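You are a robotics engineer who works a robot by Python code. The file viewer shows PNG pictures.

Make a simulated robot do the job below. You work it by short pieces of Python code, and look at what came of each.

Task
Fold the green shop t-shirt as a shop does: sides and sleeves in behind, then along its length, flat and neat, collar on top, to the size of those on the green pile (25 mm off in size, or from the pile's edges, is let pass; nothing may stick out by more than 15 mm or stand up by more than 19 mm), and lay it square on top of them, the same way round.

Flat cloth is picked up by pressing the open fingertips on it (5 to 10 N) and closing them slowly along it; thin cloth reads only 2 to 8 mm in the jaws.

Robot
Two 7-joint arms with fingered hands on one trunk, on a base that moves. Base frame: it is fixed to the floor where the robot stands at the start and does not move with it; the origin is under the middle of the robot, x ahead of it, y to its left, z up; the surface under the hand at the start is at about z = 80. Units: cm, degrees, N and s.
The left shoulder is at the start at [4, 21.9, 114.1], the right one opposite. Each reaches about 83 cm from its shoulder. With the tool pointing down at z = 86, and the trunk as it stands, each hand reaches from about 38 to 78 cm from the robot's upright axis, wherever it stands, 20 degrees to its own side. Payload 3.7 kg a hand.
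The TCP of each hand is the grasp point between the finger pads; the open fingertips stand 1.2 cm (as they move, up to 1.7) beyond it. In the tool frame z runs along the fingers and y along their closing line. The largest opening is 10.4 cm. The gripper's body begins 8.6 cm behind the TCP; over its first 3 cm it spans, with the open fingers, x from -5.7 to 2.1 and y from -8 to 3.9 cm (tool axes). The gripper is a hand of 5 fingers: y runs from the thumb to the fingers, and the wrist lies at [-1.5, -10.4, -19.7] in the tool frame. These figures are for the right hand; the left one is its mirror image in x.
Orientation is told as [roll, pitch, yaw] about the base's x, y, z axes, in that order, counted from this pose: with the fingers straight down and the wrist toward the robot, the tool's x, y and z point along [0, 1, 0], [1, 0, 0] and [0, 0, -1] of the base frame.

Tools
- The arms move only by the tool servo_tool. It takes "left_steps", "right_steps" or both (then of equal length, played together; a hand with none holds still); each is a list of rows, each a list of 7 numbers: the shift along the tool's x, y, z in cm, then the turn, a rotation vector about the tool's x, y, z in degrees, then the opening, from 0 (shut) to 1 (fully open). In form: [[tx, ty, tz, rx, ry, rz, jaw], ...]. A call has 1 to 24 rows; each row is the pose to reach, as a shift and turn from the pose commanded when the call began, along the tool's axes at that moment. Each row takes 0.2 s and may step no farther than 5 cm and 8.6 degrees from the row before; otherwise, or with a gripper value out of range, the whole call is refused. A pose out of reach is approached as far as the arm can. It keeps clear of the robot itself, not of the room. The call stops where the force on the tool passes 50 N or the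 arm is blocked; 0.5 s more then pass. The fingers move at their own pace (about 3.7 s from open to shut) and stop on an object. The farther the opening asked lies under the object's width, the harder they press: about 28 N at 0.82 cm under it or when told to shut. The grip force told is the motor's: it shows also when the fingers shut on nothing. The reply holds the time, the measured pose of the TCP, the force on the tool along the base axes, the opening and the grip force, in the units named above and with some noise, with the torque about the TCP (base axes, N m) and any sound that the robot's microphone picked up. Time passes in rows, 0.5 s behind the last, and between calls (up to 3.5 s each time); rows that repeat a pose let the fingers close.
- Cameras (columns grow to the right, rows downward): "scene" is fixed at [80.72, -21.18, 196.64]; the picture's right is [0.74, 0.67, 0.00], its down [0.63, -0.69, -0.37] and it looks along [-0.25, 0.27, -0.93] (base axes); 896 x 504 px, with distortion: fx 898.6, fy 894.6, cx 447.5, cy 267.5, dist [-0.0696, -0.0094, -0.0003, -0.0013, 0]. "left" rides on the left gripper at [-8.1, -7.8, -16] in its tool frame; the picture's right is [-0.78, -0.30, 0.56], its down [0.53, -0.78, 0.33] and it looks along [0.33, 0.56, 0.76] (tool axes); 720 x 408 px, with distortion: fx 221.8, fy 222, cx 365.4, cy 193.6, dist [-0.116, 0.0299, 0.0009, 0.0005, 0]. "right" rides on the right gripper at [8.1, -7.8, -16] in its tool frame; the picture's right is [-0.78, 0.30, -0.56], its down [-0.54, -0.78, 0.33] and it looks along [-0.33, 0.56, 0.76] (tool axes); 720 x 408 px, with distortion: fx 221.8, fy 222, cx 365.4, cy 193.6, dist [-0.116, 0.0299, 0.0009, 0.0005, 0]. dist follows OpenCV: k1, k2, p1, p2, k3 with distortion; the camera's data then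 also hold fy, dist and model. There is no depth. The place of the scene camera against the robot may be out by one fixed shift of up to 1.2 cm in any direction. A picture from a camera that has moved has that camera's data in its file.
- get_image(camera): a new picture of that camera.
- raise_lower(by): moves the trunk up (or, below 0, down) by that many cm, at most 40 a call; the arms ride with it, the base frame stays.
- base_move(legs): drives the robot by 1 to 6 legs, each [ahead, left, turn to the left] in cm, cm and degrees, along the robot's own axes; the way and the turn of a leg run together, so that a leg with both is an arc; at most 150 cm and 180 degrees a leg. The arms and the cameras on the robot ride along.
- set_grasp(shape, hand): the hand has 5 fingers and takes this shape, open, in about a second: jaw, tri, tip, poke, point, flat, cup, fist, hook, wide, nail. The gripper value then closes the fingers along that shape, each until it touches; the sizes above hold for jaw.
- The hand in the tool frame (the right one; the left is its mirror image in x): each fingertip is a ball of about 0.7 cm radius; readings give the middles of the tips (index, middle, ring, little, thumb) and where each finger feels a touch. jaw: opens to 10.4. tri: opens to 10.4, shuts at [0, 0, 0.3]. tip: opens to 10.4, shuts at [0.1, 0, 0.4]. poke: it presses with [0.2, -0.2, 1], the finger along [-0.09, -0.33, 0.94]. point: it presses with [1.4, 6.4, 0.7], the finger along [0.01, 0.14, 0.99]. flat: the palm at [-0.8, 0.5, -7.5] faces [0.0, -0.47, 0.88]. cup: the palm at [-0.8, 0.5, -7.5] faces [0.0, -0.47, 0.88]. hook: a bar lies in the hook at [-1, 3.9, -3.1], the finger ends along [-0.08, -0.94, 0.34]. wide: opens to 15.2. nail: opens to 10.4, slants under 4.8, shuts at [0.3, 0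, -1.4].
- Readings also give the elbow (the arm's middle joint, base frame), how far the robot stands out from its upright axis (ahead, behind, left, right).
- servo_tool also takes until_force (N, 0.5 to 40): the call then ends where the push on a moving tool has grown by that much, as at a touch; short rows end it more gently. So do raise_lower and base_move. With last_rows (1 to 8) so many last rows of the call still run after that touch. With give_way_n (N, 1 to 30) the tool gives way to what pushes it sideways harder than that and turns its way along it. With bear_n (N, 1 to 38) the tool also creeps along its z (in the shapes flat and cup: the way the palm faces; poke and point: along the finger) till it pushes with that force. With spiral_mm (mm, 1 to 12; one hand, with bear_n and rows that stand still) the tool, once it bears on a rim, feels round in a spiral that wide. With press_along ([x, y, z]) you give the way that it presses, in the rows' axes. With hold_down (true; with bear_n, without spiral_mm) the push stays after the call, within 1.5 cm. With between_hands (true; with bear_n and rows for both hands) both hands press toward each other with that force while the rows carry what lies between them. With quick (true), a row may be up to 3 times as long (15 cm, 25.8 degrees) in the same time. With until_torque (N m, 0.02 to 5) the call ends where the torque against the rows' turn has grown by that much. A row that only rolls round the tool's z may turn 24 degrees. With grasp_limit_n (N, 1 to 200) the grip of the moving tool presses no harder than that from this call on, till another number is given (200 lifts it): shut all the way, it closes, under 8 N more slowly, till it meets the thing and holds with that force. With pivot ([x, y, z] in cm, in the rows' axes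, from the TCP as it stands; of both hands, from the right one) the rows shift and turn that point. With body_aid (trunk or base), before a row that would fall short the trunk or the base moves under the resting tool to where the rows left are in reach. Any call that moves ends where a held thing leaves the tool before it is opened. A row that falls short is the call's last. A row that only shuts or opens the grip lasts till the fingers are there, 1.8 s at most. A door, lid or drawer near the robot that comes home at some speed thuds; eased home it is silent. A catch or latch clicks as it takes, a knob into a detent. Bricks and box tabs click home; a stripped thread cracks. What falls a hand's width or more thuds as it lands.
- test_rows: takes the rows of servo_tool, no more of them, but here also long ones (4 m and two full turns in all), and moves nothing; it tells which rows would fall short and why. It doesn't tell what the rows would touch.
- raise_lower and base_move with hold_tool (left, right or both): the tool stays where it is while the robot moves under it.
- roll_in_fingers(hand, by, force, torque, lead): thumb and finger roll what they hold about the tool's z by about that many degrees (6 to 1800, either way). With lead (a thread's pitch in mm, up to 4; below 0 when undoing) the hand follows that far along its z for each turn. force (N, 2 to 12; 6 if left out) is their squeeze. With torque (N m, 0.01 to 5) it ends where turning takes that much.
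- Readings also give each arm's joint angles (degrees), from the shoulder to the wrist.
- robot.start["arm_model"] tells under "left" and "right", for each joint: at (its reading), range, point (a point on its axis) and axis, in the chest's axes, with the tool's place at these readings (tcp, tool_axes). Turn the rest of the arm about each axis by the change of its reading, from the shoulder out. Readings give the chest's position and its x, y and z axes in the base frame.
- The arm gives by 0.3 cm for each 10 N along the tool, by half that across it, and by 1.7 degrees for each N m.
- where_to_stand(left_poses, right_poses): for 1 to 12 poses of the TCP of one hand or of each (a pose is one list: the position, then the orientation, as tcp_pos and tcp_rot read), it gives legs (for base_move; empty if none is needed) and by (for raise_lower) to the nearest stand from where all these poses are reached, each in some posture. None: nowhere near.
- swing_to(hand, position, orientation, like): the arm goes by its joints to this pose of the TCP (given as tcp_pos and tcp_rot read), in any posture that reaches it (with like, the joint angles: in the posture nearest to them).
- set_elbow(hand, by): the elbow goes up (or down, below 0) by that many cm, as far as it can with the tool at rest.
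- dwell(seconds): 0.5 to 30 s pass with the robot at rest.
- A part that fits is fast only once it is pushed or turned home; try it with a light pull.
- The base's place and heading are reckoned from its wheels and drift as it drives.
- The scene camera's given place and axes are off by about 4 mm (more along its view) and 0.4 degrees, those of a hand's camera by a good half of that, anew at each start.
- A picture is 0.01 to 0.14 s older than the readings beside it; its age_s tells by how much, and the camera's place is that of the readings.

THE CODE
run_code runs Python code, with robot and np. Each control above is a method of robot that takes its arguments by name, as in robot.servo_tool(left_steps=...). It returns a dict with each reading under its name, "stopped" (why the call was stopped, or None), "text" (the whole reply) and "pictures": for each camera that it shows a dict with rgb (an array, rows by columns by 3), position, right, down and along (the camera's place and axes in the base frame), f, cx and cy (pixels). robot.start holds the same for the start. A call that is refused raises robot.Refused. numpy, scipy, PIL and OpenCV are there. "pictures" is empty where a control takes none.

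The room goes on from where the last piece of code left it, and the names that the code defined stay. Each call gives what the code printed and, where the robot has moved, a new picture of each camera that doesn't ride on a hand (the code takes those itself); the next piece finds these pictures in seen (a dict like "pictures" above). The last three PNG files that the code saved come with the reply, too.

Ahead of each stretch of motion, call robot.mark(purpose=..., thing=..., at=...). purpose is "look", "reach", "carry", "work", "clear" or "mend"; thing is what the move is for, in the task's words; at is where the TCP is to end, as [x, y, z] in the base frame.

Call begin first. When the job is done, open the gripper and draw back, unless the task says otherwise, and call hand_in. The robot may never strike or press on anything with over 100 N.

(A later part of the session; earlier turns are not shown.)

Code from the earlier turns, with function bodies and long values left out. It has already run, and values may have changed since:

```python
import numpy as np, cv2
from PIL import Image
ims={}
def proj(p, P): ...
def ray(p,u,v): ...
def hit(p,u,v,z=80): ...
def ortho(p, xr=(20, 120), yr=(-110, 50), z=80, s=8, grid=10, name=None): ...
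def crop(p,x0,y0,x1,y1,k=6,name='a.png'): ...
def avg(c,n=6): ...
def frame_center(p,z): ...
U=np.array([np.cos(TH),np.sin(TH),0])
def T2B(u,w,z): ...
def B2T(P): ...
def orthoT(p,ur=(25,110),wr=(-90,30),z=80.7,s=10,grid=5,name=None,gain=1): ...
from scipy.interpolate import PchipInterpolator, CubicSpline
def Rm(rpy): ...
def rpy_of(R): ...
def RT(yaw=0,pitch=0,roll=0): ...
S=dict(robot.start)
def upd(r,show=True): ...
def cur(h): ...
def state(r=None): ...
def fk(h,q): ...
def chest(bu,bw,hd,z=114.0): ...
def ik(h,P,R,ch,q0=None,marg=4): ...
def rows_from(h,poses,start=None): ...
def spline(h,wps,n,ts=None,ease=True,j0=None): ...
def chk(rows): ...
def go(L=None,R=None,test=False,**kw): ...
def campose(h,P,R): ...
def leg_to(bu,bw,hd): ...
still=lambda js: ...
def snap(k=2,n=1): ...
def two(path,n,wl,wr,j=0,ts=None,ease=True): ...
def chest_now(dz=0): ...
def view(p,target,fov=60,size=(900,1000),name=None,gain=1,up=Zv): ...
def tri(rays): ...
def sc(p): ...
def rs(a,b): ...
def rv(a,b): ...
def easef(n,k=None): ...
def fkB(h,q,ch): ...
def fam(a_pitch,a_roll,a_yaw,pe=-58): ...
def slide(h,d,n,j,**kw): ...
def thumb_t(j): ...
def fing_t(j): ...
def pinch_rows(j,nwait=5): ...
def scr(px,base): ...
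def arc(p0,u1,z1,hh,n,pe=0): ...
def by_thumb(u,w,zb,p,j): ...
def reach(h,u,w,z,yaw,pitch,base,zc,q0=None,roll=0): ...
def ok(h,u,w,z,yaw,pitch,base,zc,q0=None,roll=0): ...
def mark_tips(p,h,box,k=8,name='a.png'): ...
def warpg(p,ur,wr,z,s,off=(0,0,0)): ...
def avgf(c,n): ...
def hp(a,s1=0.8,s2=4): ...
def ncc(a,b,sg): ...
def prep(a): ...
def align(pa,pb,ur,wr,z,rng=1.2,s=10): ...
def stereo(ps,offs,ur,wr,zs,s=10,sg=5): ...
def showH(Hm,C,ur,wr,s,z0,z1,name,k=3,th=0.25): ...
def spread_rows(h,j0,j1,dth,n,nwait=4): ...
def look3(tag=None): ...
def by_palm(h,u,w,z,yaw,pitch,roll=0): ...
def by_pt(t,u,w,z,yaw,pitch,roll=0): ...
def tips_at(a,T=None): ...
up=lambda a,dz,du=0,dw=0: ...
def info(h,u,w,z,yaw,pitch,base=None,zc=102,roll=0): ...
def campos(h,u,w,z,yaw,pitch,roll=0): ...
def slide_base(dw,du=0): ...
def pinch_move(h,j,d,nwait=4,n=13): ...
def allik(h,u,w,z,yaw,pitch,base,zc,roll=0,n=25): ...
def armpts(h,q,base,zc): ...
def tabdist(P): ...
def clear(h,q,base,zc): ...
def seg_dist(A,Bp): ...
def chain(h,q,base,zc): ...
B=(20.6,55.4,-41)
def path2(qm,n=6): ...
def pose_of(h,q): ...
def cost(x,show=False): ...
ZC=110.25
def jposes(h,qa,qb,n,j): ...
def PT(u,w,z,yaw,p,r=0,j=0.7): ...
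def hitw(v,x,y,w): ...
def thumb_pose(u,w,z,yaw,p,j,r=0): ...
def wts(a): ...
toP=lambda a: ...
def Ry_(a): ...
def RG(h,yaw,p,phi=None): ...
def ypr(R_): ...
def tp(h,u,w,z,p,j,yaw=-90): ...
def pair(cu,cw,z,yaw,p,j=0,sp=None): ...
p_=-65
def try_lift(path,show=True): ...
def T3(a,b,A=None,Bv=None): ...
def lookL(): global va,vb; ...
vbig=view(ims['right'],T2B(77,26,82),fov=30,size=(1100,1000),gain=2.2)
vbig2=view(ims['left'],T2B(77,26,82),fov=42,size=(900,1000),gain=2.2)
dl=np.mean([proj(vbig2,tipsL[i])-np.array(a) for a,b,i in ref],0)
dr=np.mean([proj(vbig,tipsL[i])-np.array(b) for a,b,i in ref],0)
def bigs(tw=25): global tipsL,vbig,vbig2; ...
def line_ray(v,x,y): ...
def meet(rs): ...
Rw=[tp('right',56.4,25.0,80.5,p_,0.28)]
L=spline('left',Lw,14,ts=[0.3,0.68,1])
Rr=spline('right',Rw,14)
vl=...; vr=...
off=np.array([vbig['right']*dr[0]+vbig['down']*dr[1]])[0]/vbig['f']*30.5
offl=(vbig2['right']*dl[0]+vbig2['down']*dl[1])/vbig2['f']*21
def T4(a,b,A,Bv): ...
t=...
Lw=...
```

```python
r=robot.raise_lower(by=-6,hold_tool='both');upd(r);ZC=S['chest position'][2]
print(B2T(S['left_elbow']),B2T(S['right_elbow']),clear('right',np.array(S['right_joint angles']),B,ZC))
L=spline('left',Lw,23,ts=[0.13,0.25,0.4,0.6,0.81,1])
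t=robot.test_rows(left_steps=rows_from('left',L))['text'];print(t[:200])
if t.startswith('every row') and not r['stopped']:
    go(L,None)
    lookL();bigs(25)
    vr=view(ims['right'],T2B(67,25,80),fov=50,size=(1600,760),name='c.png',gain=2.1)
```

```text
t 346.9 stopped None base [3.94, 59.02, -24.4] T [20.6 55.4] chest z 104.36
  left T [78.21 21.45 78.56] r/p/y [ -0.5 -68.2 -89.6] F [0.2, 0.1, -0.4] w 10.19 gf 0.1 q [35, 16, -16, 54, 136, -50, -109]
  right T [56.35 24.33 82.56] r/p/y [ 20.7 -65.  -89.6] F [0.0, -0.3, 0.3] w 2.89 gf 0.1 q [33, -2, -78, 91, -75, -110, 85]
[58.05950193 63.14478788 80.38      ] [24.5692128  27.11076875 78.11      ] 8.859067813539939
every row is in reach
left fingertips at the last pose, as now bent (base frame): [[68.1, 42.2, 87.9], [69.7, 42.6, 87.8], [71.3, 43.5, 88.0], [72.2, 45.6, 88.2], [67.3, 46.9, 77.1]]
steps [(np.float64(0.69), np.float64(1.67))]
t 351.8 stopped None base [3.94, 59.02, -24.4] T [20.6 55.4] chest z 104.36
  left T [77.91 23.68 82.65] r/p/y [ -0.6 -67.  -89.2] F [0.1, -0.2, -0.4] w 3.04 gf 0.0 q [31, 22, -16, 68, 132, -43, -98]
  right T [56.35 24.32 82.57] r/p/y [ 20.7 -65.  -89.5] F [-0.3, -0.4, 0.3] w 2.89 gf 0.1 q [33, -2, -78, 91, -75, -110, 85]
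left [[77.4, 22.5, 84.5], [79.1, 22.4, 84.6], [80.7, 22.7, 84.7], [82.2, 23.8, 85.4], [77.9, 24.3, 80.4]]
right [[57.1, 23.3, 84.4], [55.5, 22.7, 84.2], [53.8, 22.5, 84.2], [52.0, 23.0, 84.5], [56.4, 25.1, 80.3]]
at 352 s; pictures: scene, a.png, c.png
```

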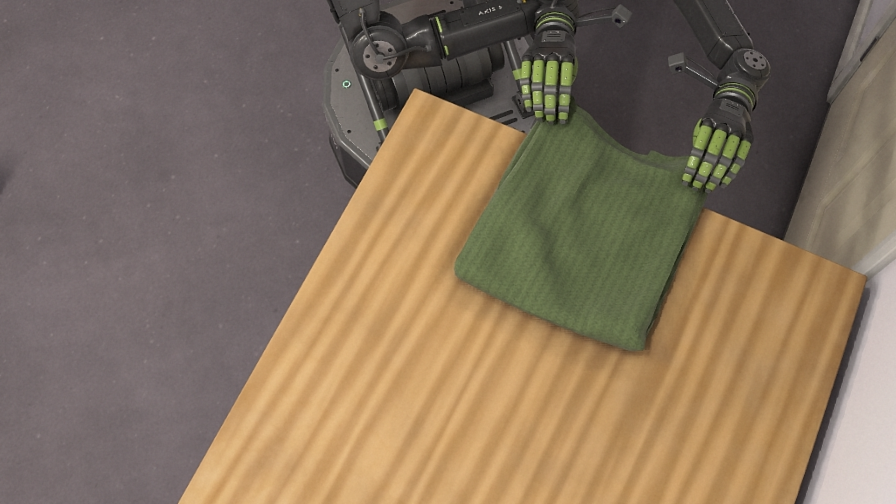

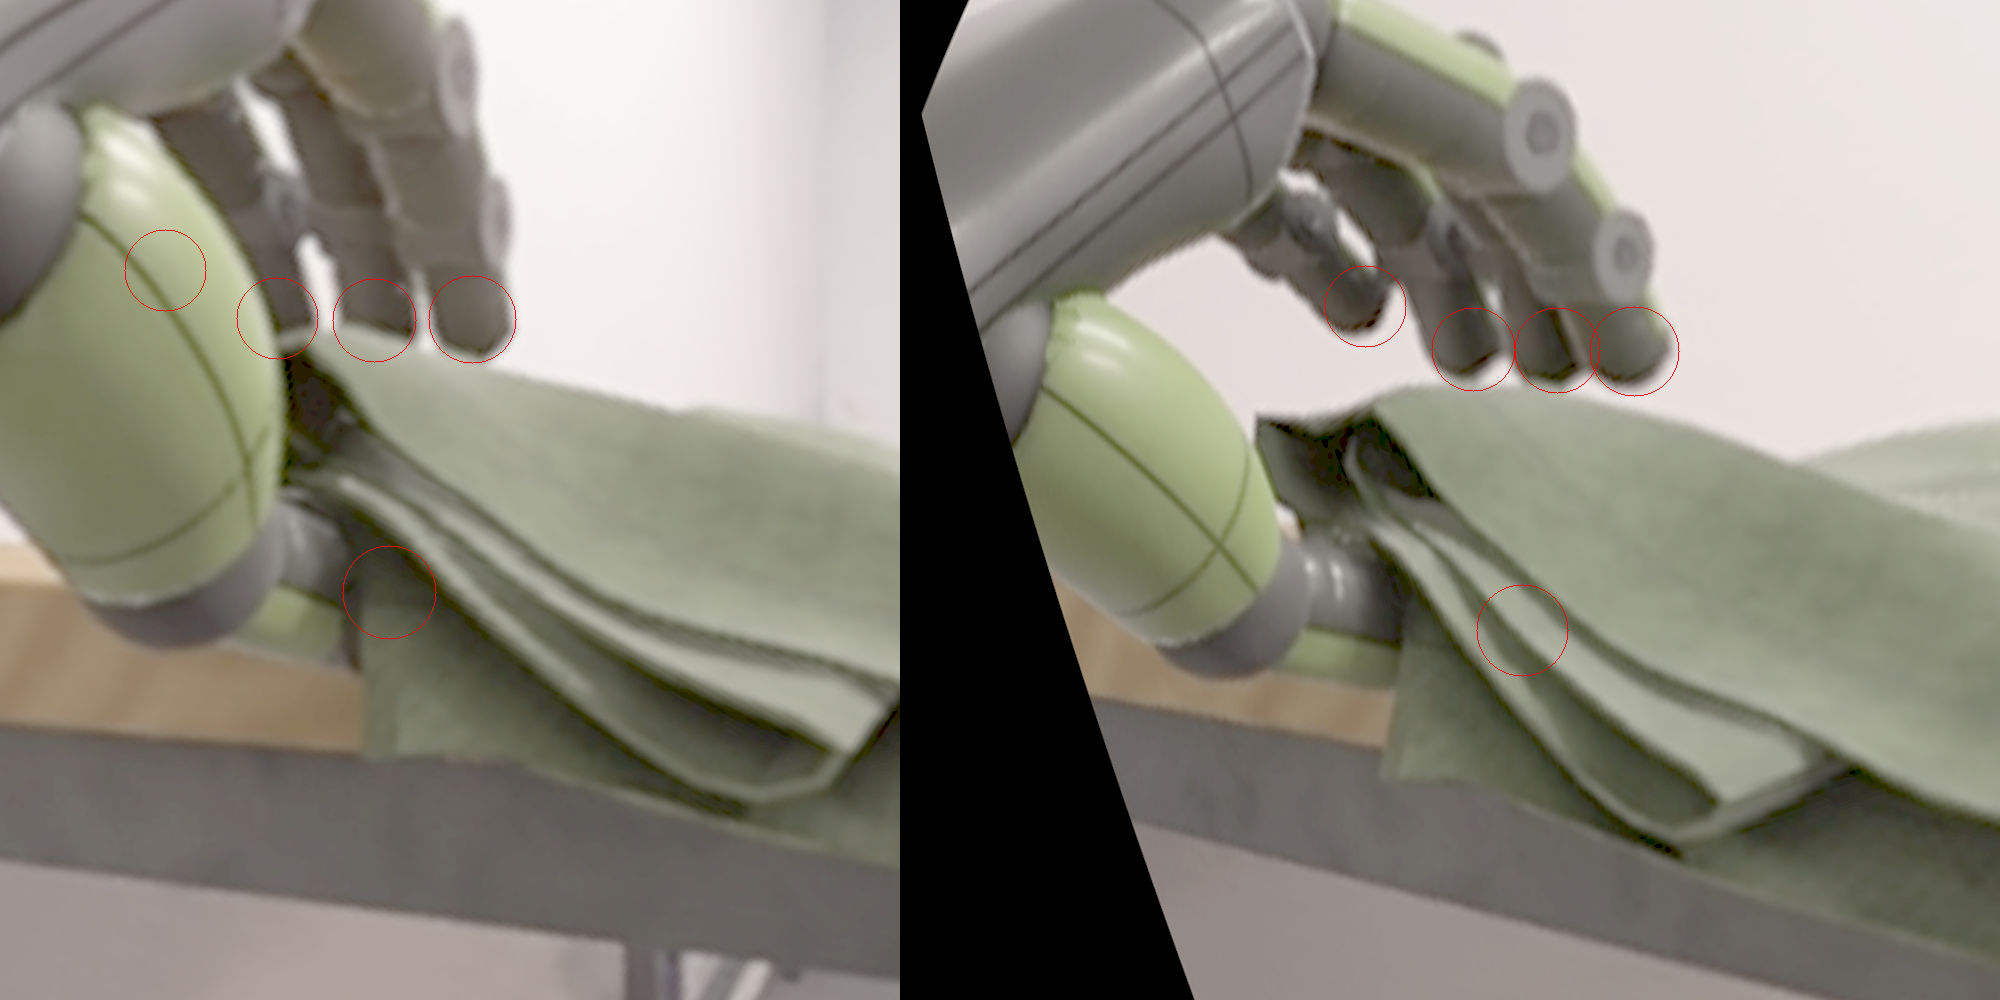

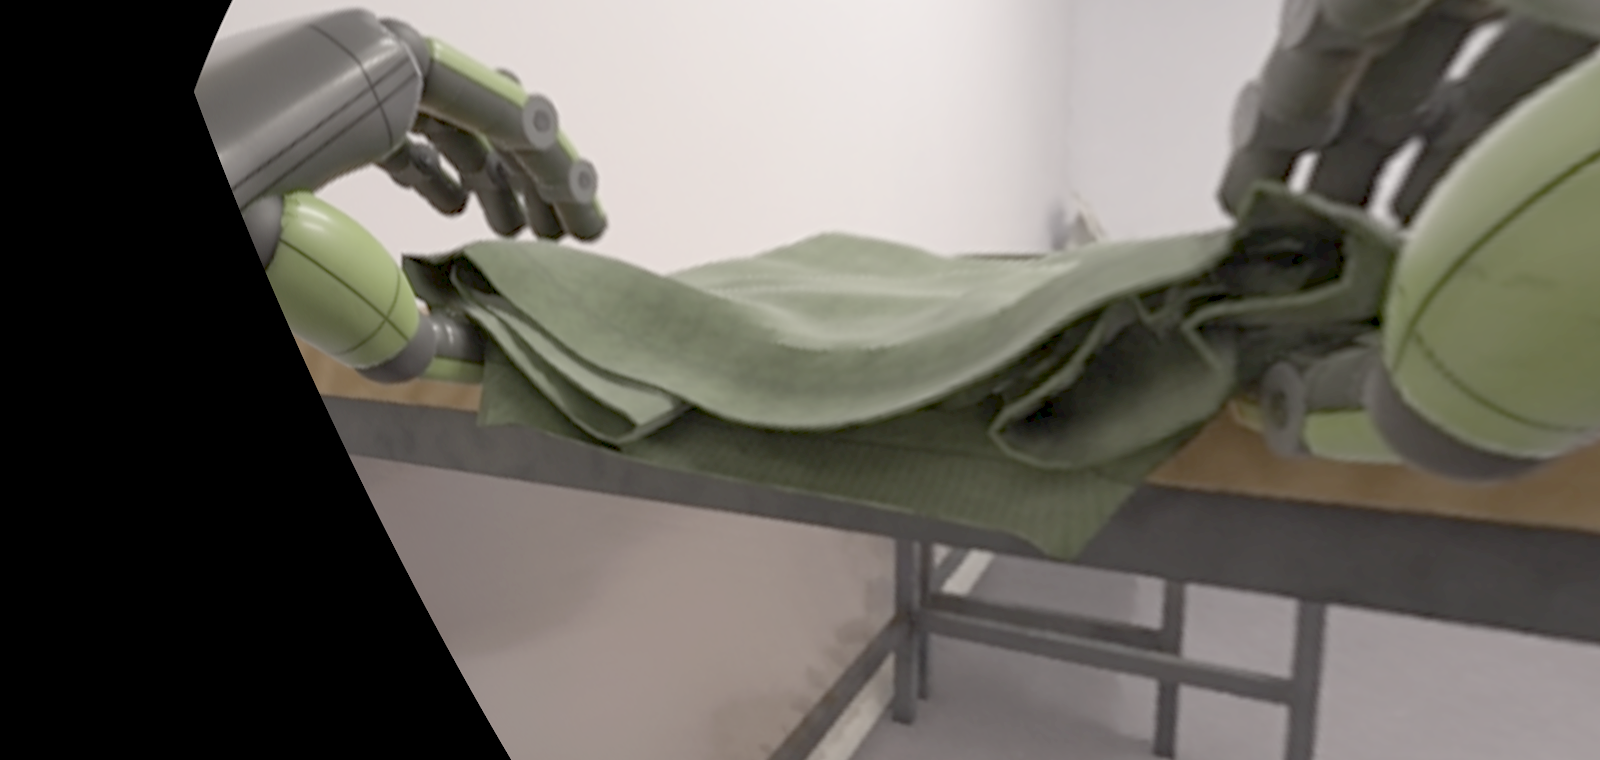

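```python
for nm,a,b in [('hem top',(312,338),(475,408)),('collar tip',(362,760),(483,778)),('flap corner',(848,753),(822,802))]:
    print(nm,*T3(np.array(a)+dl,np.array(b)+dr,vbig2,vbig))
Lc=tp('left',77.9,24.3,80.5,-67,0.07);Rc_=tp('right',56.4,24.8,80.6,-67,0.07);print(np.round(Lc,2),np.round(Rc_,2))
def rigid(cu,cw,z,yaw,p,j=0):
    """both hands as one rigid frame: centre, yaw and pitch"""
    G=RT(yaw,p);c=T2B(cu,cw,z)
    return [(c+G@o,G@r_,j) for o,r_ in GR]
def set_rigid(PL,PR,yaw,p):
    global GR
    G=RT(yaw,p);c=(PL[0]+PR[0])/2
    GR=[(G.T@(x[0]-c),G.T@x[1]) for x in(PL,PR)];return B2T(c)
c0=set_rigid(toP(Lc),toP(Rc_),-90,-67);print(c0,[o.round(2) for o,_ in GR])
def rspline(start,wps,n,ts=None,js=None):
    a=np.array([start]+list(wps),float)
    if ts is None:
        d=np.maximum(np.linalg.norm(np.diff(a[:,:3],axis=0),axis=1),np.linalg.norm(np.diff(a[:,3:5],axis=0),axis=1)*0.55)+1e-3;ts=np.cumsum(d)/d.sum()
    f=PchipInterpolator(np.r_[0,ts],a);out=[rigid(*b) for b in f(easef(n))]
    return [o[0] for o in out],[o[1] for o in out]
def tst(L,Rr):
    t=robot.test_rows(left_steps=rows_from('left',L),right_steps=rows_from('right',Rr))['text']
    print([l[:230] for l in t.split('\n') if 'fingertips' not in l]);return t.startswith('every row')
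def trace(h,PP,base,zc,q=None,every=3):
    q=np.array(S[h+'_joint angles']) if q is None else q
    for i,(P_,R_,j) in enumerate(PP):
        q,e=ik(h,P_,R_,chest(*base,z=zc),q)
        if i%every==every-1 or i==len(PP)-1:
            pts,_=armpts(h,q,base,zc);print('   ',h,B2T(P_).round(),q.round().astype(int),round(e,1),pts[3].round(),'d',round(np.linalg.norm(pts[5]-pts[1])),'cl',round(clear(h,q,base,zc),1))
    return q
L,Rr=rspline([*c0,-90,-67],[(67.1,22,87,-90,-57),(67.1,19.5,95,-90,-44)],10)
tst(L,Rr);trace('right',Rr,B,ZC);trace('left',L,B,ZC)
```

```text
hem top [77.4 27.6 83.6] 0.04
collar tip [76.4 28.3 78.8] 0.02
flap corner [71.2 27.8 79.2] 0.01
[ 7.790e+01  2.411e+01  8.163e+01 -9.000e+01 -6.700e+01  0.000e+00
  7.000e-02] [ 5.630e+01  2.460e+01  8.172e+01 -9.000e+01 -6.700e+01  2.100e+01
  7.000e-02]
[67.10162033 24.35637555 81.6742145 ] [array([10.8 ,  0.05,  0.24]), array([-10.8 ,  -0.05,  -0.24])]
['every row is in reach']
    right [56. 23. 85.] [  34   -1  -75   95  -73 -110   81] 0.0 [25. 26. 79.] d 44 cl 8.3
    right [56. 21. 90.] [  38   -3  -66  105  -64 -111   71] 0.0 [27. 25. 80.] d 40 cl 6.6
    right [56. 20. 95.] [  41   -7  -56  109  -60 -111   62] 0.0 [29. 26. 82.] d 39 cl 6.4
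    right [56. 20. 95.] [  41   -8  -55  109  -59 -111   61] 0.0 [30. 26. 82.] d 39 cl 6.4
    left [78. 23. 84.] [ 35  26 -23  72 128 -37 -88] 0.0 [61. 68. 82.] d 52 cl 17.6
    left [78. 21. 90.] [ 50  35 -41  78 115 -29 -59] 0.0 [66. 68. 89.] d 50 cl 19.7
    left [78. 19. 95.] [ 64  37 -52  77 104 -31 -39] 0.0 [68. 67. 94.] d 50 cl 23.6
    left [78. 19. 95.] [ 65  37 -52  77 104 -31 -37] 0.0 [68. 67. 95.] d 50 cl 23.9
at 352 s; pictures: scene
```

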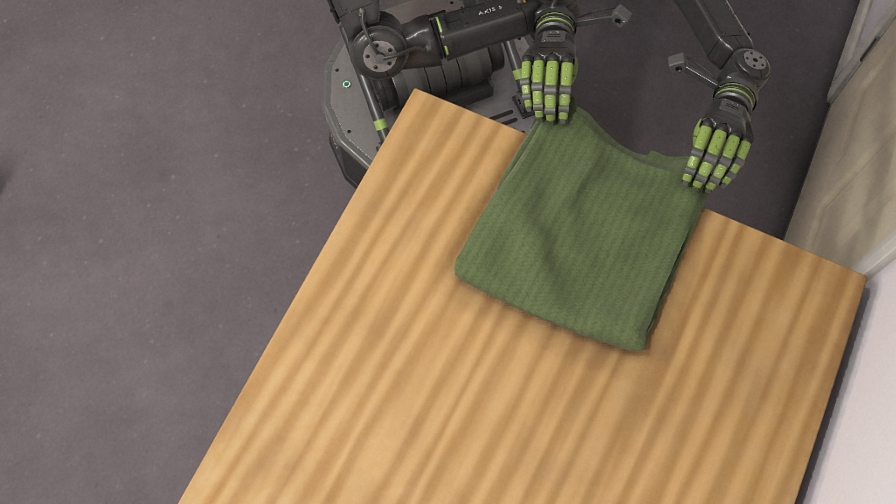

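```python
robot.mark(purpose='reach',thing='green t-shirt: grip both corners of its collar end',at=[float(x) for x in T2B(*Lc[:3])])
Lc0=Lc[:6]+[0];Rc0=Rc_[:6]+[0]
L=spline('left',[Lc0],7,ease=False);Rr=spline('right',[Rc0],7,ease=False)
L+=L[-1:]*4;Rr+=Rr[-1:]*4
go(L,Rr)
lookL();bigs(25)
vr=view(ims['right'],T2B(67,25,80),fov=50,size=(1600,760),name='c.png',gain=2.1)
L,Rr=rspline([*c0,-90,-67],[(67.1,23.3,86,-90,-46)],6)
tst(L,Rr);trace('right',Rr,B,ZC,every=2)
```

```text
steps [(np.float64(0.16), np.float64(0.05)), (np.float64(0.13), np.float64(0.29))]
t 355.3 stopped None base [3.94, 59.02, -24.4] T [20.6 55.4] chest z 104.21
  left T [77.87 24.04 81.61] r/p/y [  0.8 -67.3 -91. ] F [0.0, -0.4, 1.1] w 0.52 gf 27.8 q [31, 22, -17, 67, 134, -44, -101]
  right T [56.28 24.55 81.79] r/p/y [ 20.7 -67.2 -89.6] F [0.0, -0.3, 0.5] w 0.78 gf 27.8 q [33, -1, -79, 89, -77, -110, 86]
left [[77.4, 23.2, 82.5], [79.0, 23.4, 82.4], [80.7, 23.7, 82.1], [82.2, 25.0, 82.8], [77.8, 24.1, 81.1]]
right [[56.8, 23.8, 83.0], [55.5, 23.3, 82.6], [53.7, 23.2, 82.1], [51.8, 23.9, 82.4], [56.3, 24.8, 81.5]]
['every row is in reach']
    right [56. 24. 83.] [  32   -3  -76   92  -74 -110   84] 0.0 [25. 27. 78.] d 45 cl 9.3
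    right [56. 24. 85.] [  33   -4  -70   99  -67 -111   79] 0.0 [26. 28. 78.] d 43 cl 9.0
    right [56. 24. 86.] [  33   -6  -66  103  -64 -111   76] 0.0 [26. 28. 79.] d 41 cl 9.1
at 356 s; pictures: scene, a.png, c.png
```

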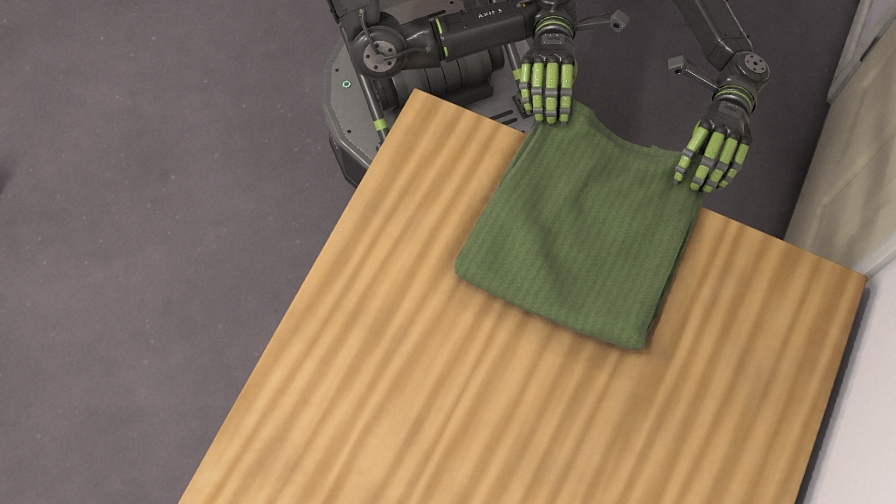

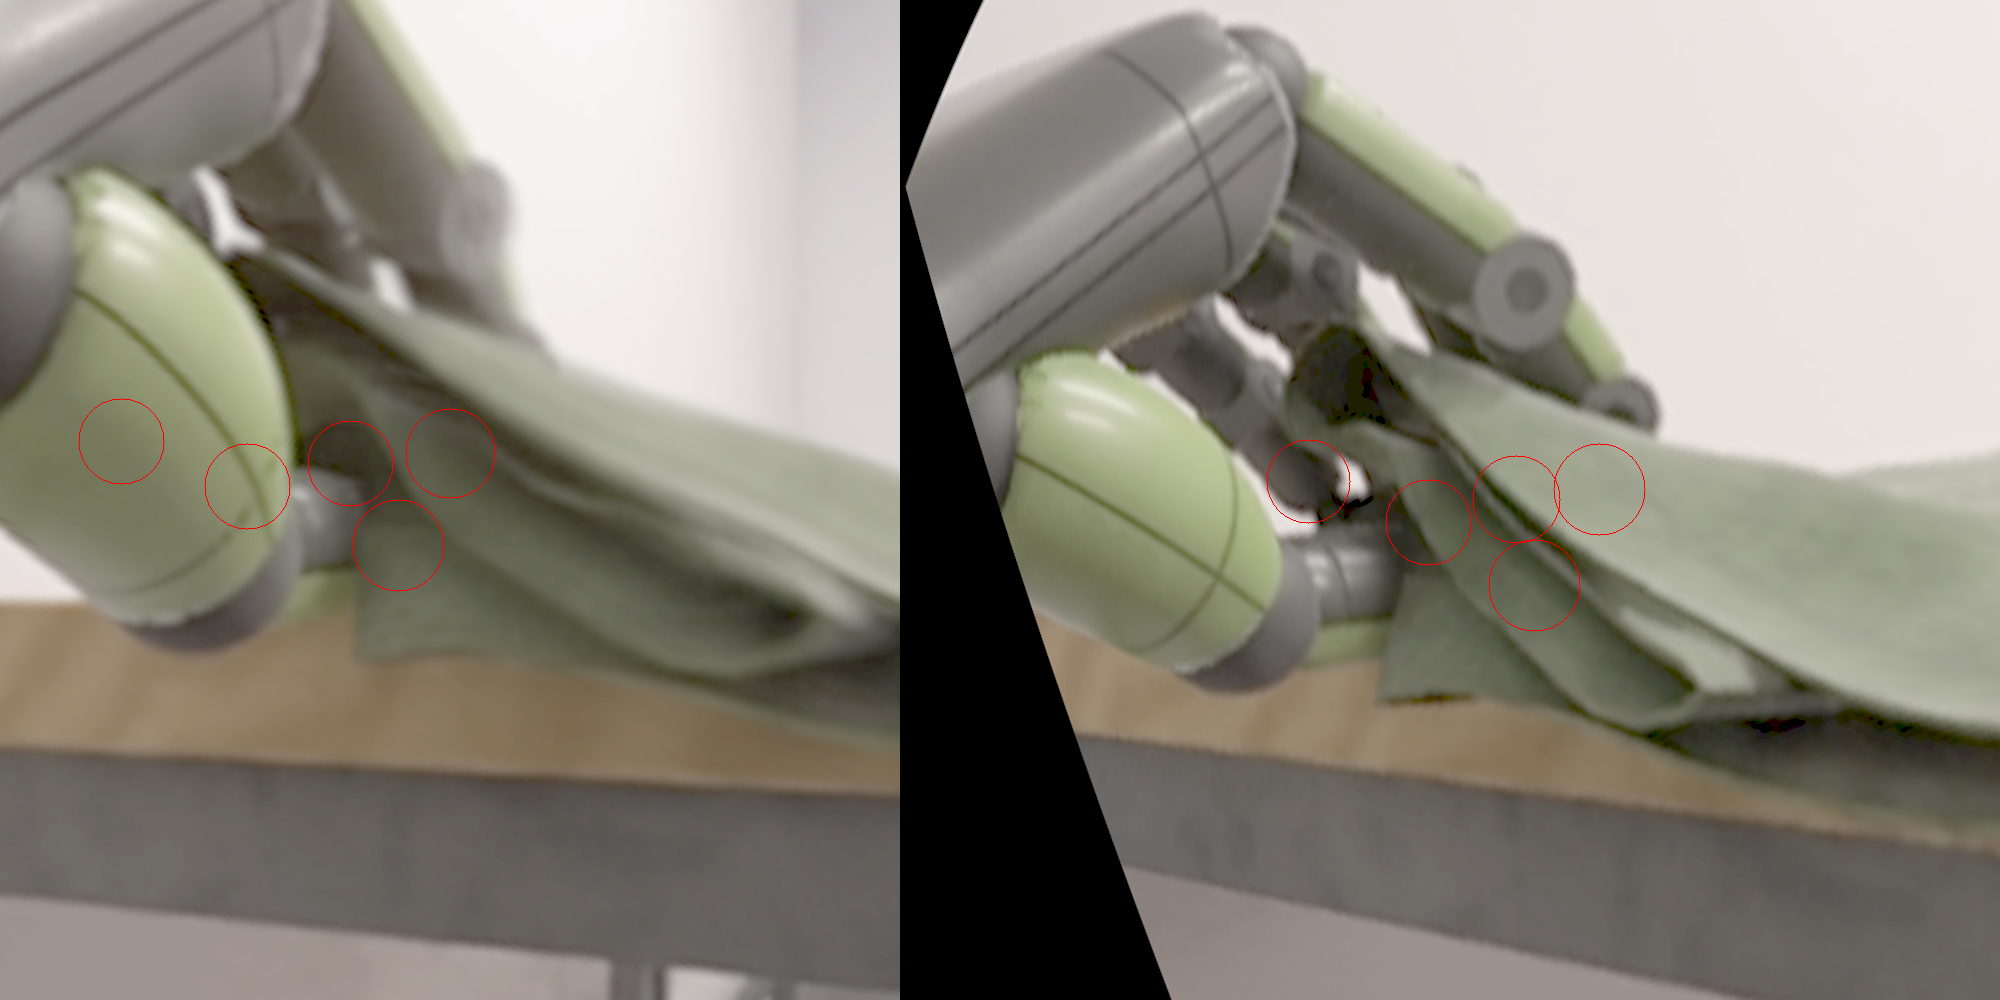

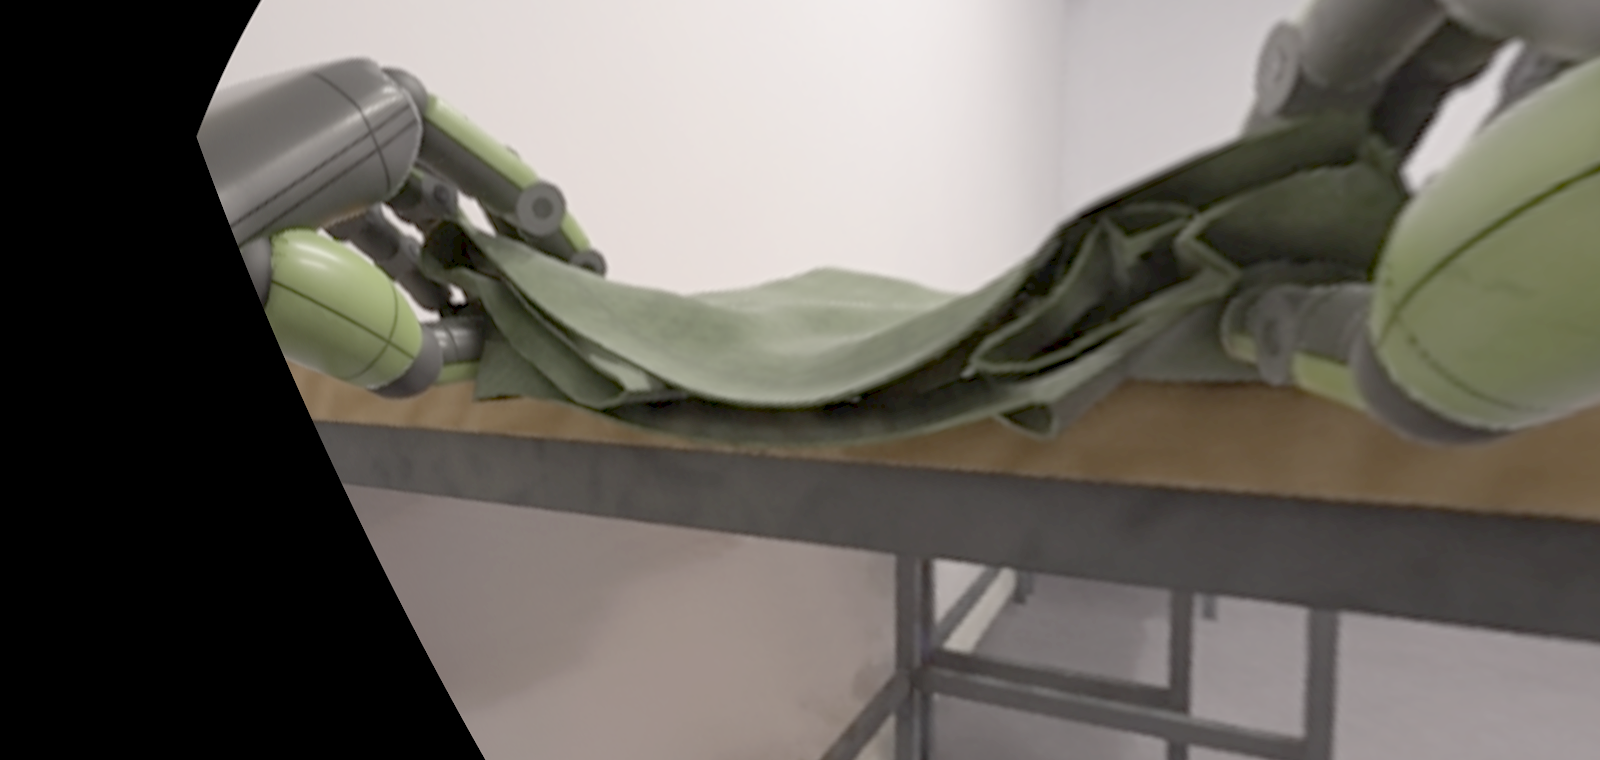

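```python
robot.mark(purpose='carry',thing='folded green t-shirt: lift it and take it to the green pile',at=[float(x) for x in T2B(58,-60,116)])
GR0=[(o.copy(),r_.copy()) for o,r_ in GR]
GR=[(o*np.array([11.1/10.8,1,1]),r_) for o,r_ in GR0]
L,Rr=rspline([*c0,-90,-67],[(67.1,23.0,86,-90,-46)],6)
if tst(L,Rr):
    go(L,Rr)
    print(S['trunk travel left (down, up)'])
    r=robot.raise_lower(by=17);upd(r);ZC=S['chest position'][2]
look3()
for c in('left','right'):
    Image.fromarray(np.clip(255*(ims[c]['rgb']/255.)**0.6,0,255).astype(np.uint8)).resize((1440,816),Image.BICUBIC).save(c+'.png')
```

```text
['every row is in reach']
steps [(np.float64(1.06), np.float64(5.0)), (np.float64(1.1), np.float64(5.0))]
t 358.0 stopped None base [3.94, 59.02, -24.4] T [20.6 55.4] chest z 104.25
  left T [78.28 22.84 85.77] r/p/y [ -0.4 -45.7 -89.7] F [-0.4, -0.6, -0.6] w 0.29 gf 28.1 q [50, 39, -45, 78, 114, -29, -57]
  right T [56.04 23.24 86.01] r/p/y [ 21.2 -45.8 -90. ] F [0.4, -0.2, 0.1] w 0.57 gf 28.2 q [38, -2, -69, 104, -59, -115, 78]
[-28.0, 19.1]
t 360.7 stopped None base [3.94, 59.02, -24.4] T [20.6 55.4] chest z 121.23
  left T [ 78.29  22.85 102.74] r/p/y [ -0.5 -45.7 -89.6] F [-0.3, -0.2, -0.7] w 0.29 gf 27.4 q [51, 39, -46, 78, 115, -28, -57]
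  right T [ 56.09  23.26 102.97] r/p/y [ 21.2 -45.8 -90.1] F [0.3, -0.1, -0.2] w 0.39 gf 28.7 q [38, -3, -69, 104, -59, -115, 78]
at 361 s; pictures: scene, left.png, right.png
```

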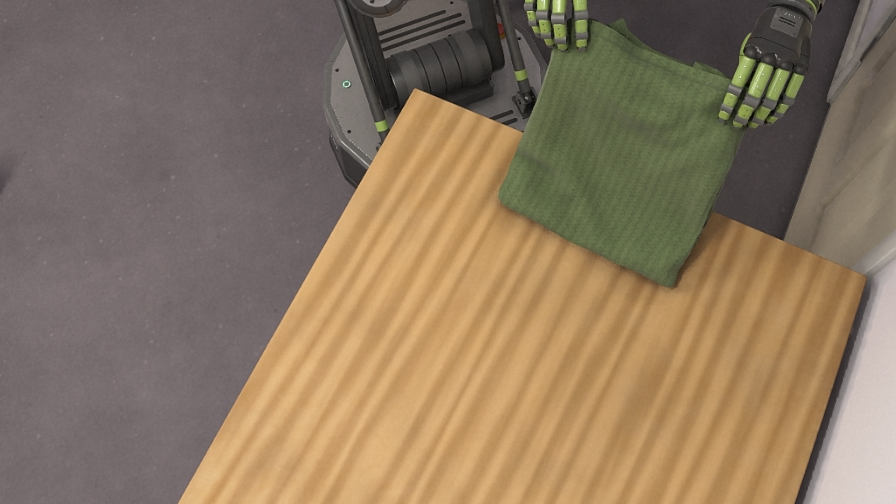

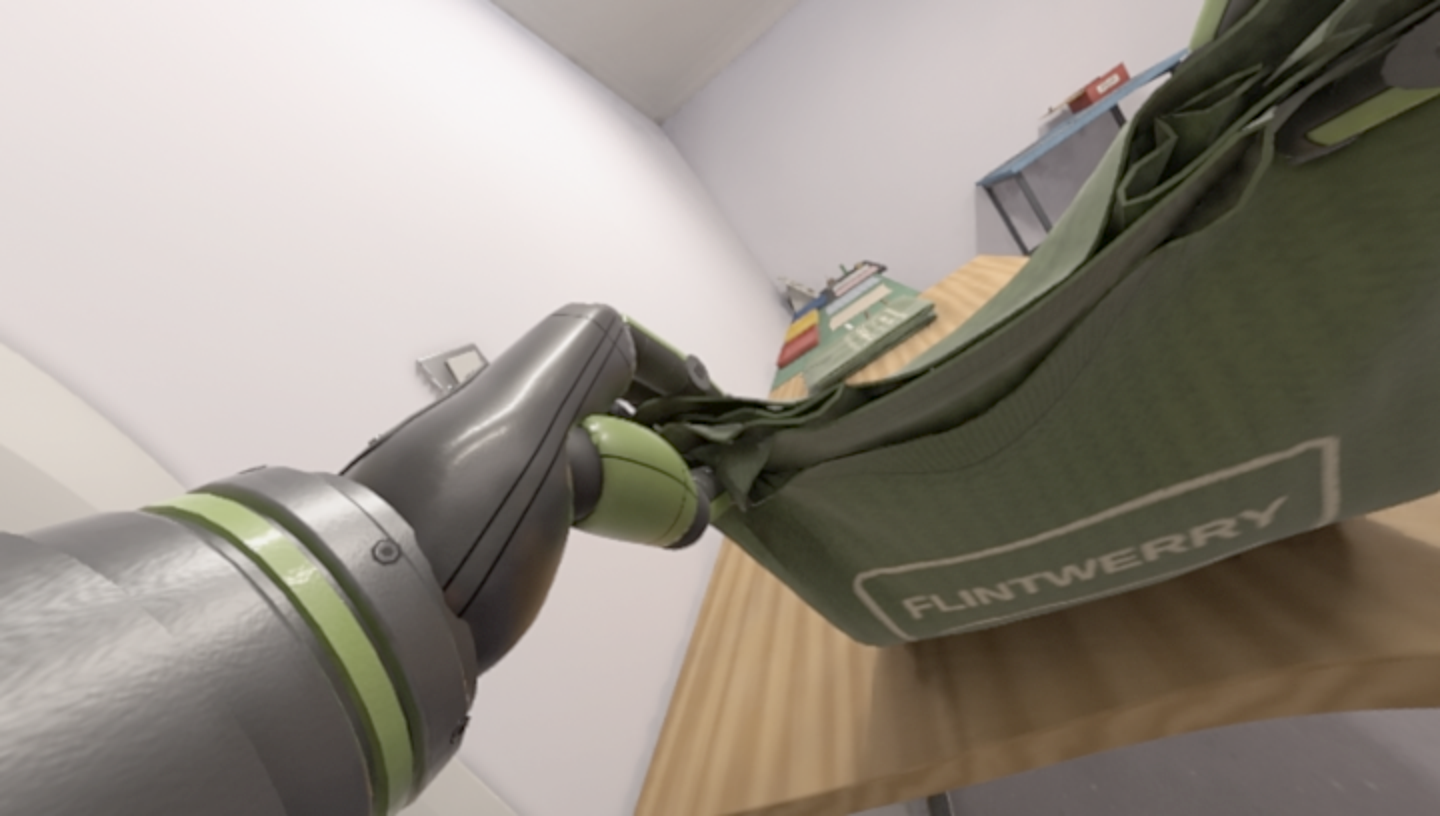

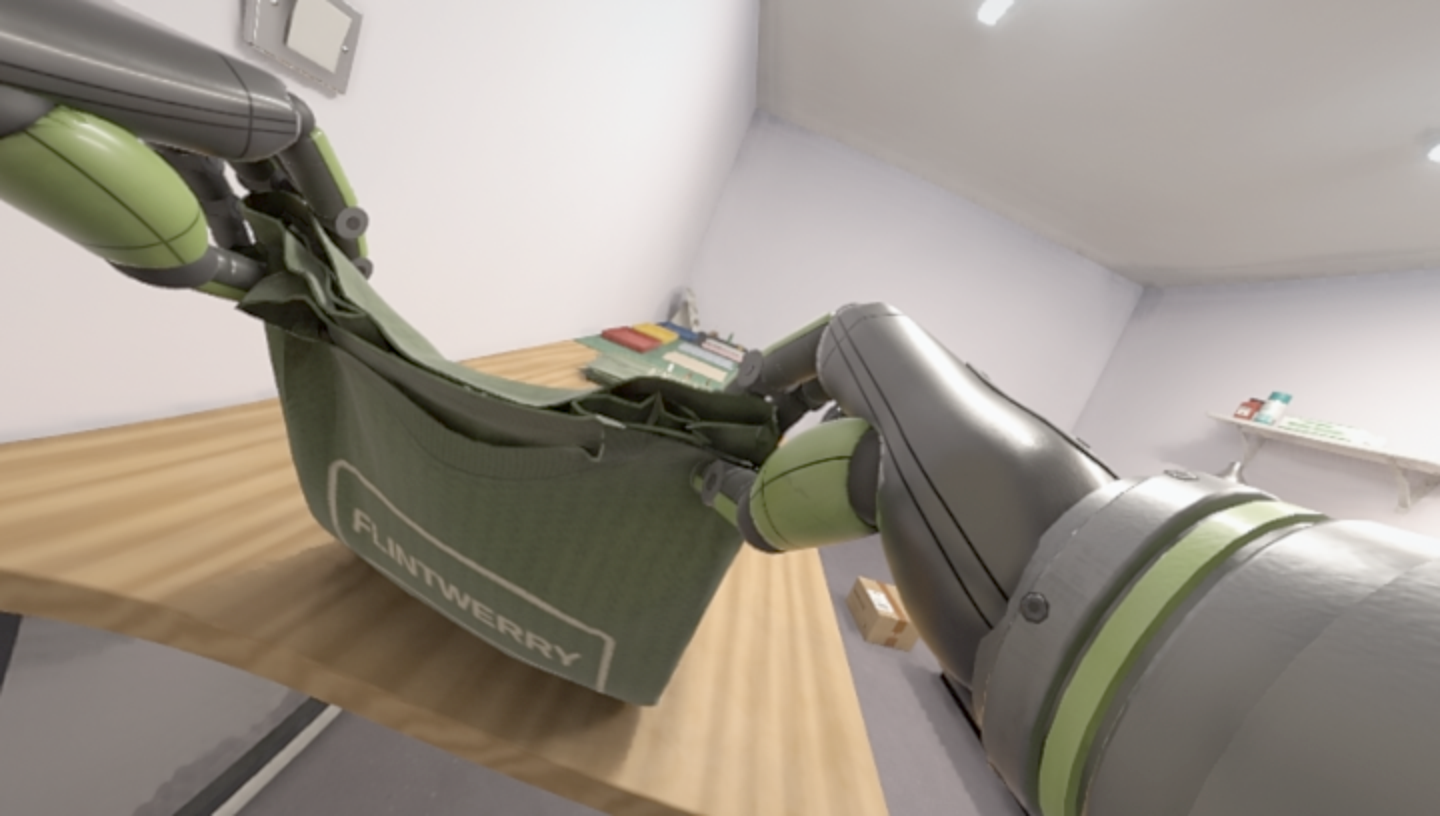

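```python
def center():
    (PL,RL),(PR,RR_)=cur('left'),cur('right');e=ypr(RL);return [*B2T((PL+PR)/2),e[0],e[1]]
c1=[67.1,23.0,102.9,-90,-46];print(np.round(center(),1))
L,Rr=rspline(c1,[(67.1,17.5,111,-88,-37),(66.5,14.5,115.5,-70,-26),(65.5,16,117,-41,-15)],22)
tst(L,Rr);qR_=trace('right',Rr,B,ZC);qL_=trace('left',L,B,ZC)
print('lay')
BP=(16,-69,2)
for zc in(121,112):
    PP=[rigid(*x) for x in[(72,-70,117,2,-15),(60,-73,114,5,-10),(64,-73,109,5,-5),(74,-72,103,5,0),(82,-71.3,95,5,0),(85,-71,91,5,-3)]]
    print(zc);trace('right',[x[1] for x in PP],BP,zc,qR_,1);trace('left',[x[0] for x in PP],BP,zc,qL_,1)
```

```text
[ 67.2  23.1 102.9 -89.6 -45.7]
['every row is in reach']
    right [ 56.  21. 106.] [  36   -5  -60  107  -60 -111   71] 0.0 [27. 27. 96.] d 39 cl 18.4
    right [ 56.  18. 111.] [  41   -5  -50  112  -51 -111   62] 0.0 [29. 25. 99.] d 38 cl 19.3
    right [ 56.  14. 114.] [  45   -3  -39  116  -37 -108   55] 0.0 [ 29.  23. 100.] d 36 cl 20.5
    right [ 56.  11. 116.] [  48    0  -25  117  -18 -104   46] 0.0 [ 29.  21. 101.] d 35 cl 21.7
    right [ 56.   9. 116.] [  50    1  -16  114   -2 -103   38] 0.0 [ 29.  19. 103.] d 37 cl 23.0
    right [ 57.   8. 117.] [  54    2  -10  107   11 -102   30] 0.0 [ 29.  18. 104.] d 39 cl 24.5
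    right [ 58.   8. 117.] [  57    3   -6  101   19 -101   24] 0.0 [ 30.  17. 106.] d 42 cl 25.8
    right [ 58.   8. 117.] [  57    3   -6  101   20 -101   23] 0.0 [ 30.  17. 106.] d 42 cl 25.8
    left [ 78.  21. 106.] [ 58  39 -52  77 110 -29 -47] 0.0 [ 68.  68. 109.] d 50 cl 34.5
    left [ 78.  18. 110.] [ 72  36 -61  74  99 -32 -29] 0.0 [ 69.  65. 114.] d 51 cl 39.2
    left [ 78.  17. 113.] [ 81  35 -68  76  82 -36  -4] 0.0 [ 69.  64. 118.] d 51 cl 43.2
    left [ 77.  18. 115.] [ 86  34 -70  83  62 -47  24] 0.0 [ 70.  64. 120.] d 48 cl 46.2
    left [ 76.  20. 116.] [ 89  34 -72  89  54 -60  40] 0.0 [ 70.  63. 122.] d 46 cl 48.1
    left [ 74.  22. 117.] [ 92  33 -73  94  50 -73  52] 0.0 [ 69.  63. 123.] d 45 cl 49.5
    left [ 73.  24. 117.] [ 94  32 -73  97  49 -84  61] 0.0 [ 69.  62. 124.] d 43 cl 50.3
    left [ 73.  24. 117.] [ 94  32 -73  98  49 -84  62] 0.0 [ 69.  62. 124.] d 43 cl 50.3
lay
121
    right [ 72. -81. 117.] [  54    5   -3  110   23 -108   23] 0.0 [ 48. -93. 104.] d 38 cl 24.0
    right [ 61. -84. 114.] [  47   29   -7  131   52 -111   47] 0.0 [  43. -105.  103.] d 29 cl 27.2
    right [ 65. -84. 109.] [  42   28  -11  122   48 -104   41] 0.0 [  42. -105.  102.] d 33 cl 25.6
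    right [ 75. -83. 103.] [ 47  23 -18  95  42 -91  30] 0.0 [  44. -102.  103.] d 44 cl 24.8
    right [ 83. -82.  95.] [ 51  17 -21  68  39 -72  18] 0.0 [ 46. -98. 103.] d 53 cl 24.2
    right [ 86. -82.  91.] [ 52  14 -21  56  40 -61  11] 0.0 [ 47. -97. 103.] d 56 cl 23.8
    left [ 72. -59. 117.] [ 95  30 -73 105  49 -91  68] 0.0 [ 47. -32. 124.] d 40 cl 42.1
    left [ 59. -62. 114.] [  95   27  -73  126   57 -109   90] 0.0 [ 48. -33. 124.] d 31 cl 42.1
    left [ 63. -62. 109.] [  90   27  -77  117   53 -101   85] 0.0 [ 48. -33. 121.] d 35 cl 40.8
    left [ 73. -61. 103.] [ 84  24 -80  92  51 -85  70] 0.0 [ 49. -35. 119.] d 45 cl 37.7
    left [ 81. -60.  95.] [ 79  16 -83  67  47 -68  60] 0.0 [ 50. -39. 115.] d 53 cl 29.7
    left [ 84. -60.  91.] [ 75  12 -85  57  43 -59  59] 0.0 [ 50. -41. 113.] d 56 cl 25.3
112
    right [ 72. -81. 117.] [  71   12  -10  101   33 -111   33] 0.0 [ 51. -96. 104.] d 42 cl 24.0
    right [ 61. -84. 114.] [  69   37  -17  123   66 -111   57] 0.0 [  46. -108.  105.] d 33 cl 29.2
    right [ 65. -84. 109.] [  63   36  -20  116   61 -105   51] 0.0 [  46. -108.  102.] d 36 cl 27.4
    right [ 75. -83. 103.] [ 64  30 -28  92  54 -93  39] 0.0 [  47. -105.  101.] d 45 cl 25.2
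    right [ 83. -82.  95.] [ 63  23 -32  70  50 -77  27] 0.0 [  49. -101.  100.] d 52 cl 22.5
    right [ 86. -82.  91.] [ 62  20 -33  62  48 -67  21] 0.0 [  49. -100.   99.] d 54 cl 21.0
    left [ 72. -59. 117.] [104  27 -69  96  57 -95  61] 0.0 [ 47. -33. 120.] d 44 cl 34.7
    left [ 59. -62. 114.] [ 107   25  -68  117   68 -111   85] 0.0 [ 47. -34. 121.] d 35 cl 35.0
    left [ 63. -62. 109.] [ 101   26  -72  111   64 -104   80] 0.0 [ 48. -34. 118.] d 38 cl 34.2
    left [ 73. -61. 103.] [ 94  23 -77  89  59 -91  66] 0.0 [ 49. -35. 115.] d 46 cl 33.0
    left [ 81. -60.  95.] [ 88  16 -81  69  54 -76  57] 0.0 [ 50. -39. 111.] d 53 cl 29.7
    left [ 84. -60.  91.] [ 84  14 -83  61  50 -67  56] 0.0 [ 50. -40. 109.] d 55 cl 25.3
at 361 s; pictures: scene
```

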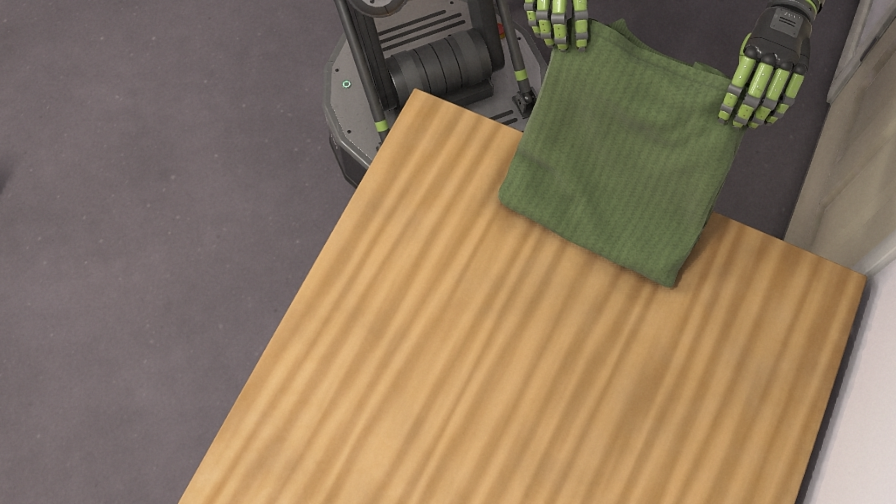

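```python
go(L,Rr)
print(B2T(S['left_elbow']),B2T(S['right_elbow']),S['stands out'])
look3()
for c in('left','right'):
    Image.fromarray(np.clip(255*(ims[c]['rgb']/255.)**0.6,0,255).astype(np.uint8)).resize((1440,816),Image.BICUBIC).save(c+'.png')
```

```text
steps [(np.float64(2.13), np.float64(4.35)), (np.float64(2.23), np.float64(4.35))]
t 366.2 stopped None base [3.94, 59.02, -24.4] T [20.6 55.4] chest z 121.34
  left T [ 72.79  24.21 116.81] r/p/y [  0.3 -15.4 -41.2] F [0.1, -0.5, -1.0] w 0.18 gf 27.9 q [98, 32, -78, 98, 51, -82, 64]
  right T [ 58.02   7.62 117.34] r/p/y [ 20.9 -14.9 -41.4] F [-0.2, 0.0, -0.2] w 0.29 gf 28.2 q [59, 13, -16, 101, 30, -97, 34]
[ 69.06234621  62.98473256 125.51      ] [ 25.80943005  13.38437224 107.18      ] [64.0, 30.0, 44.0, 35.0]
at 367 s; pictures: scene, left.png, right.png
```

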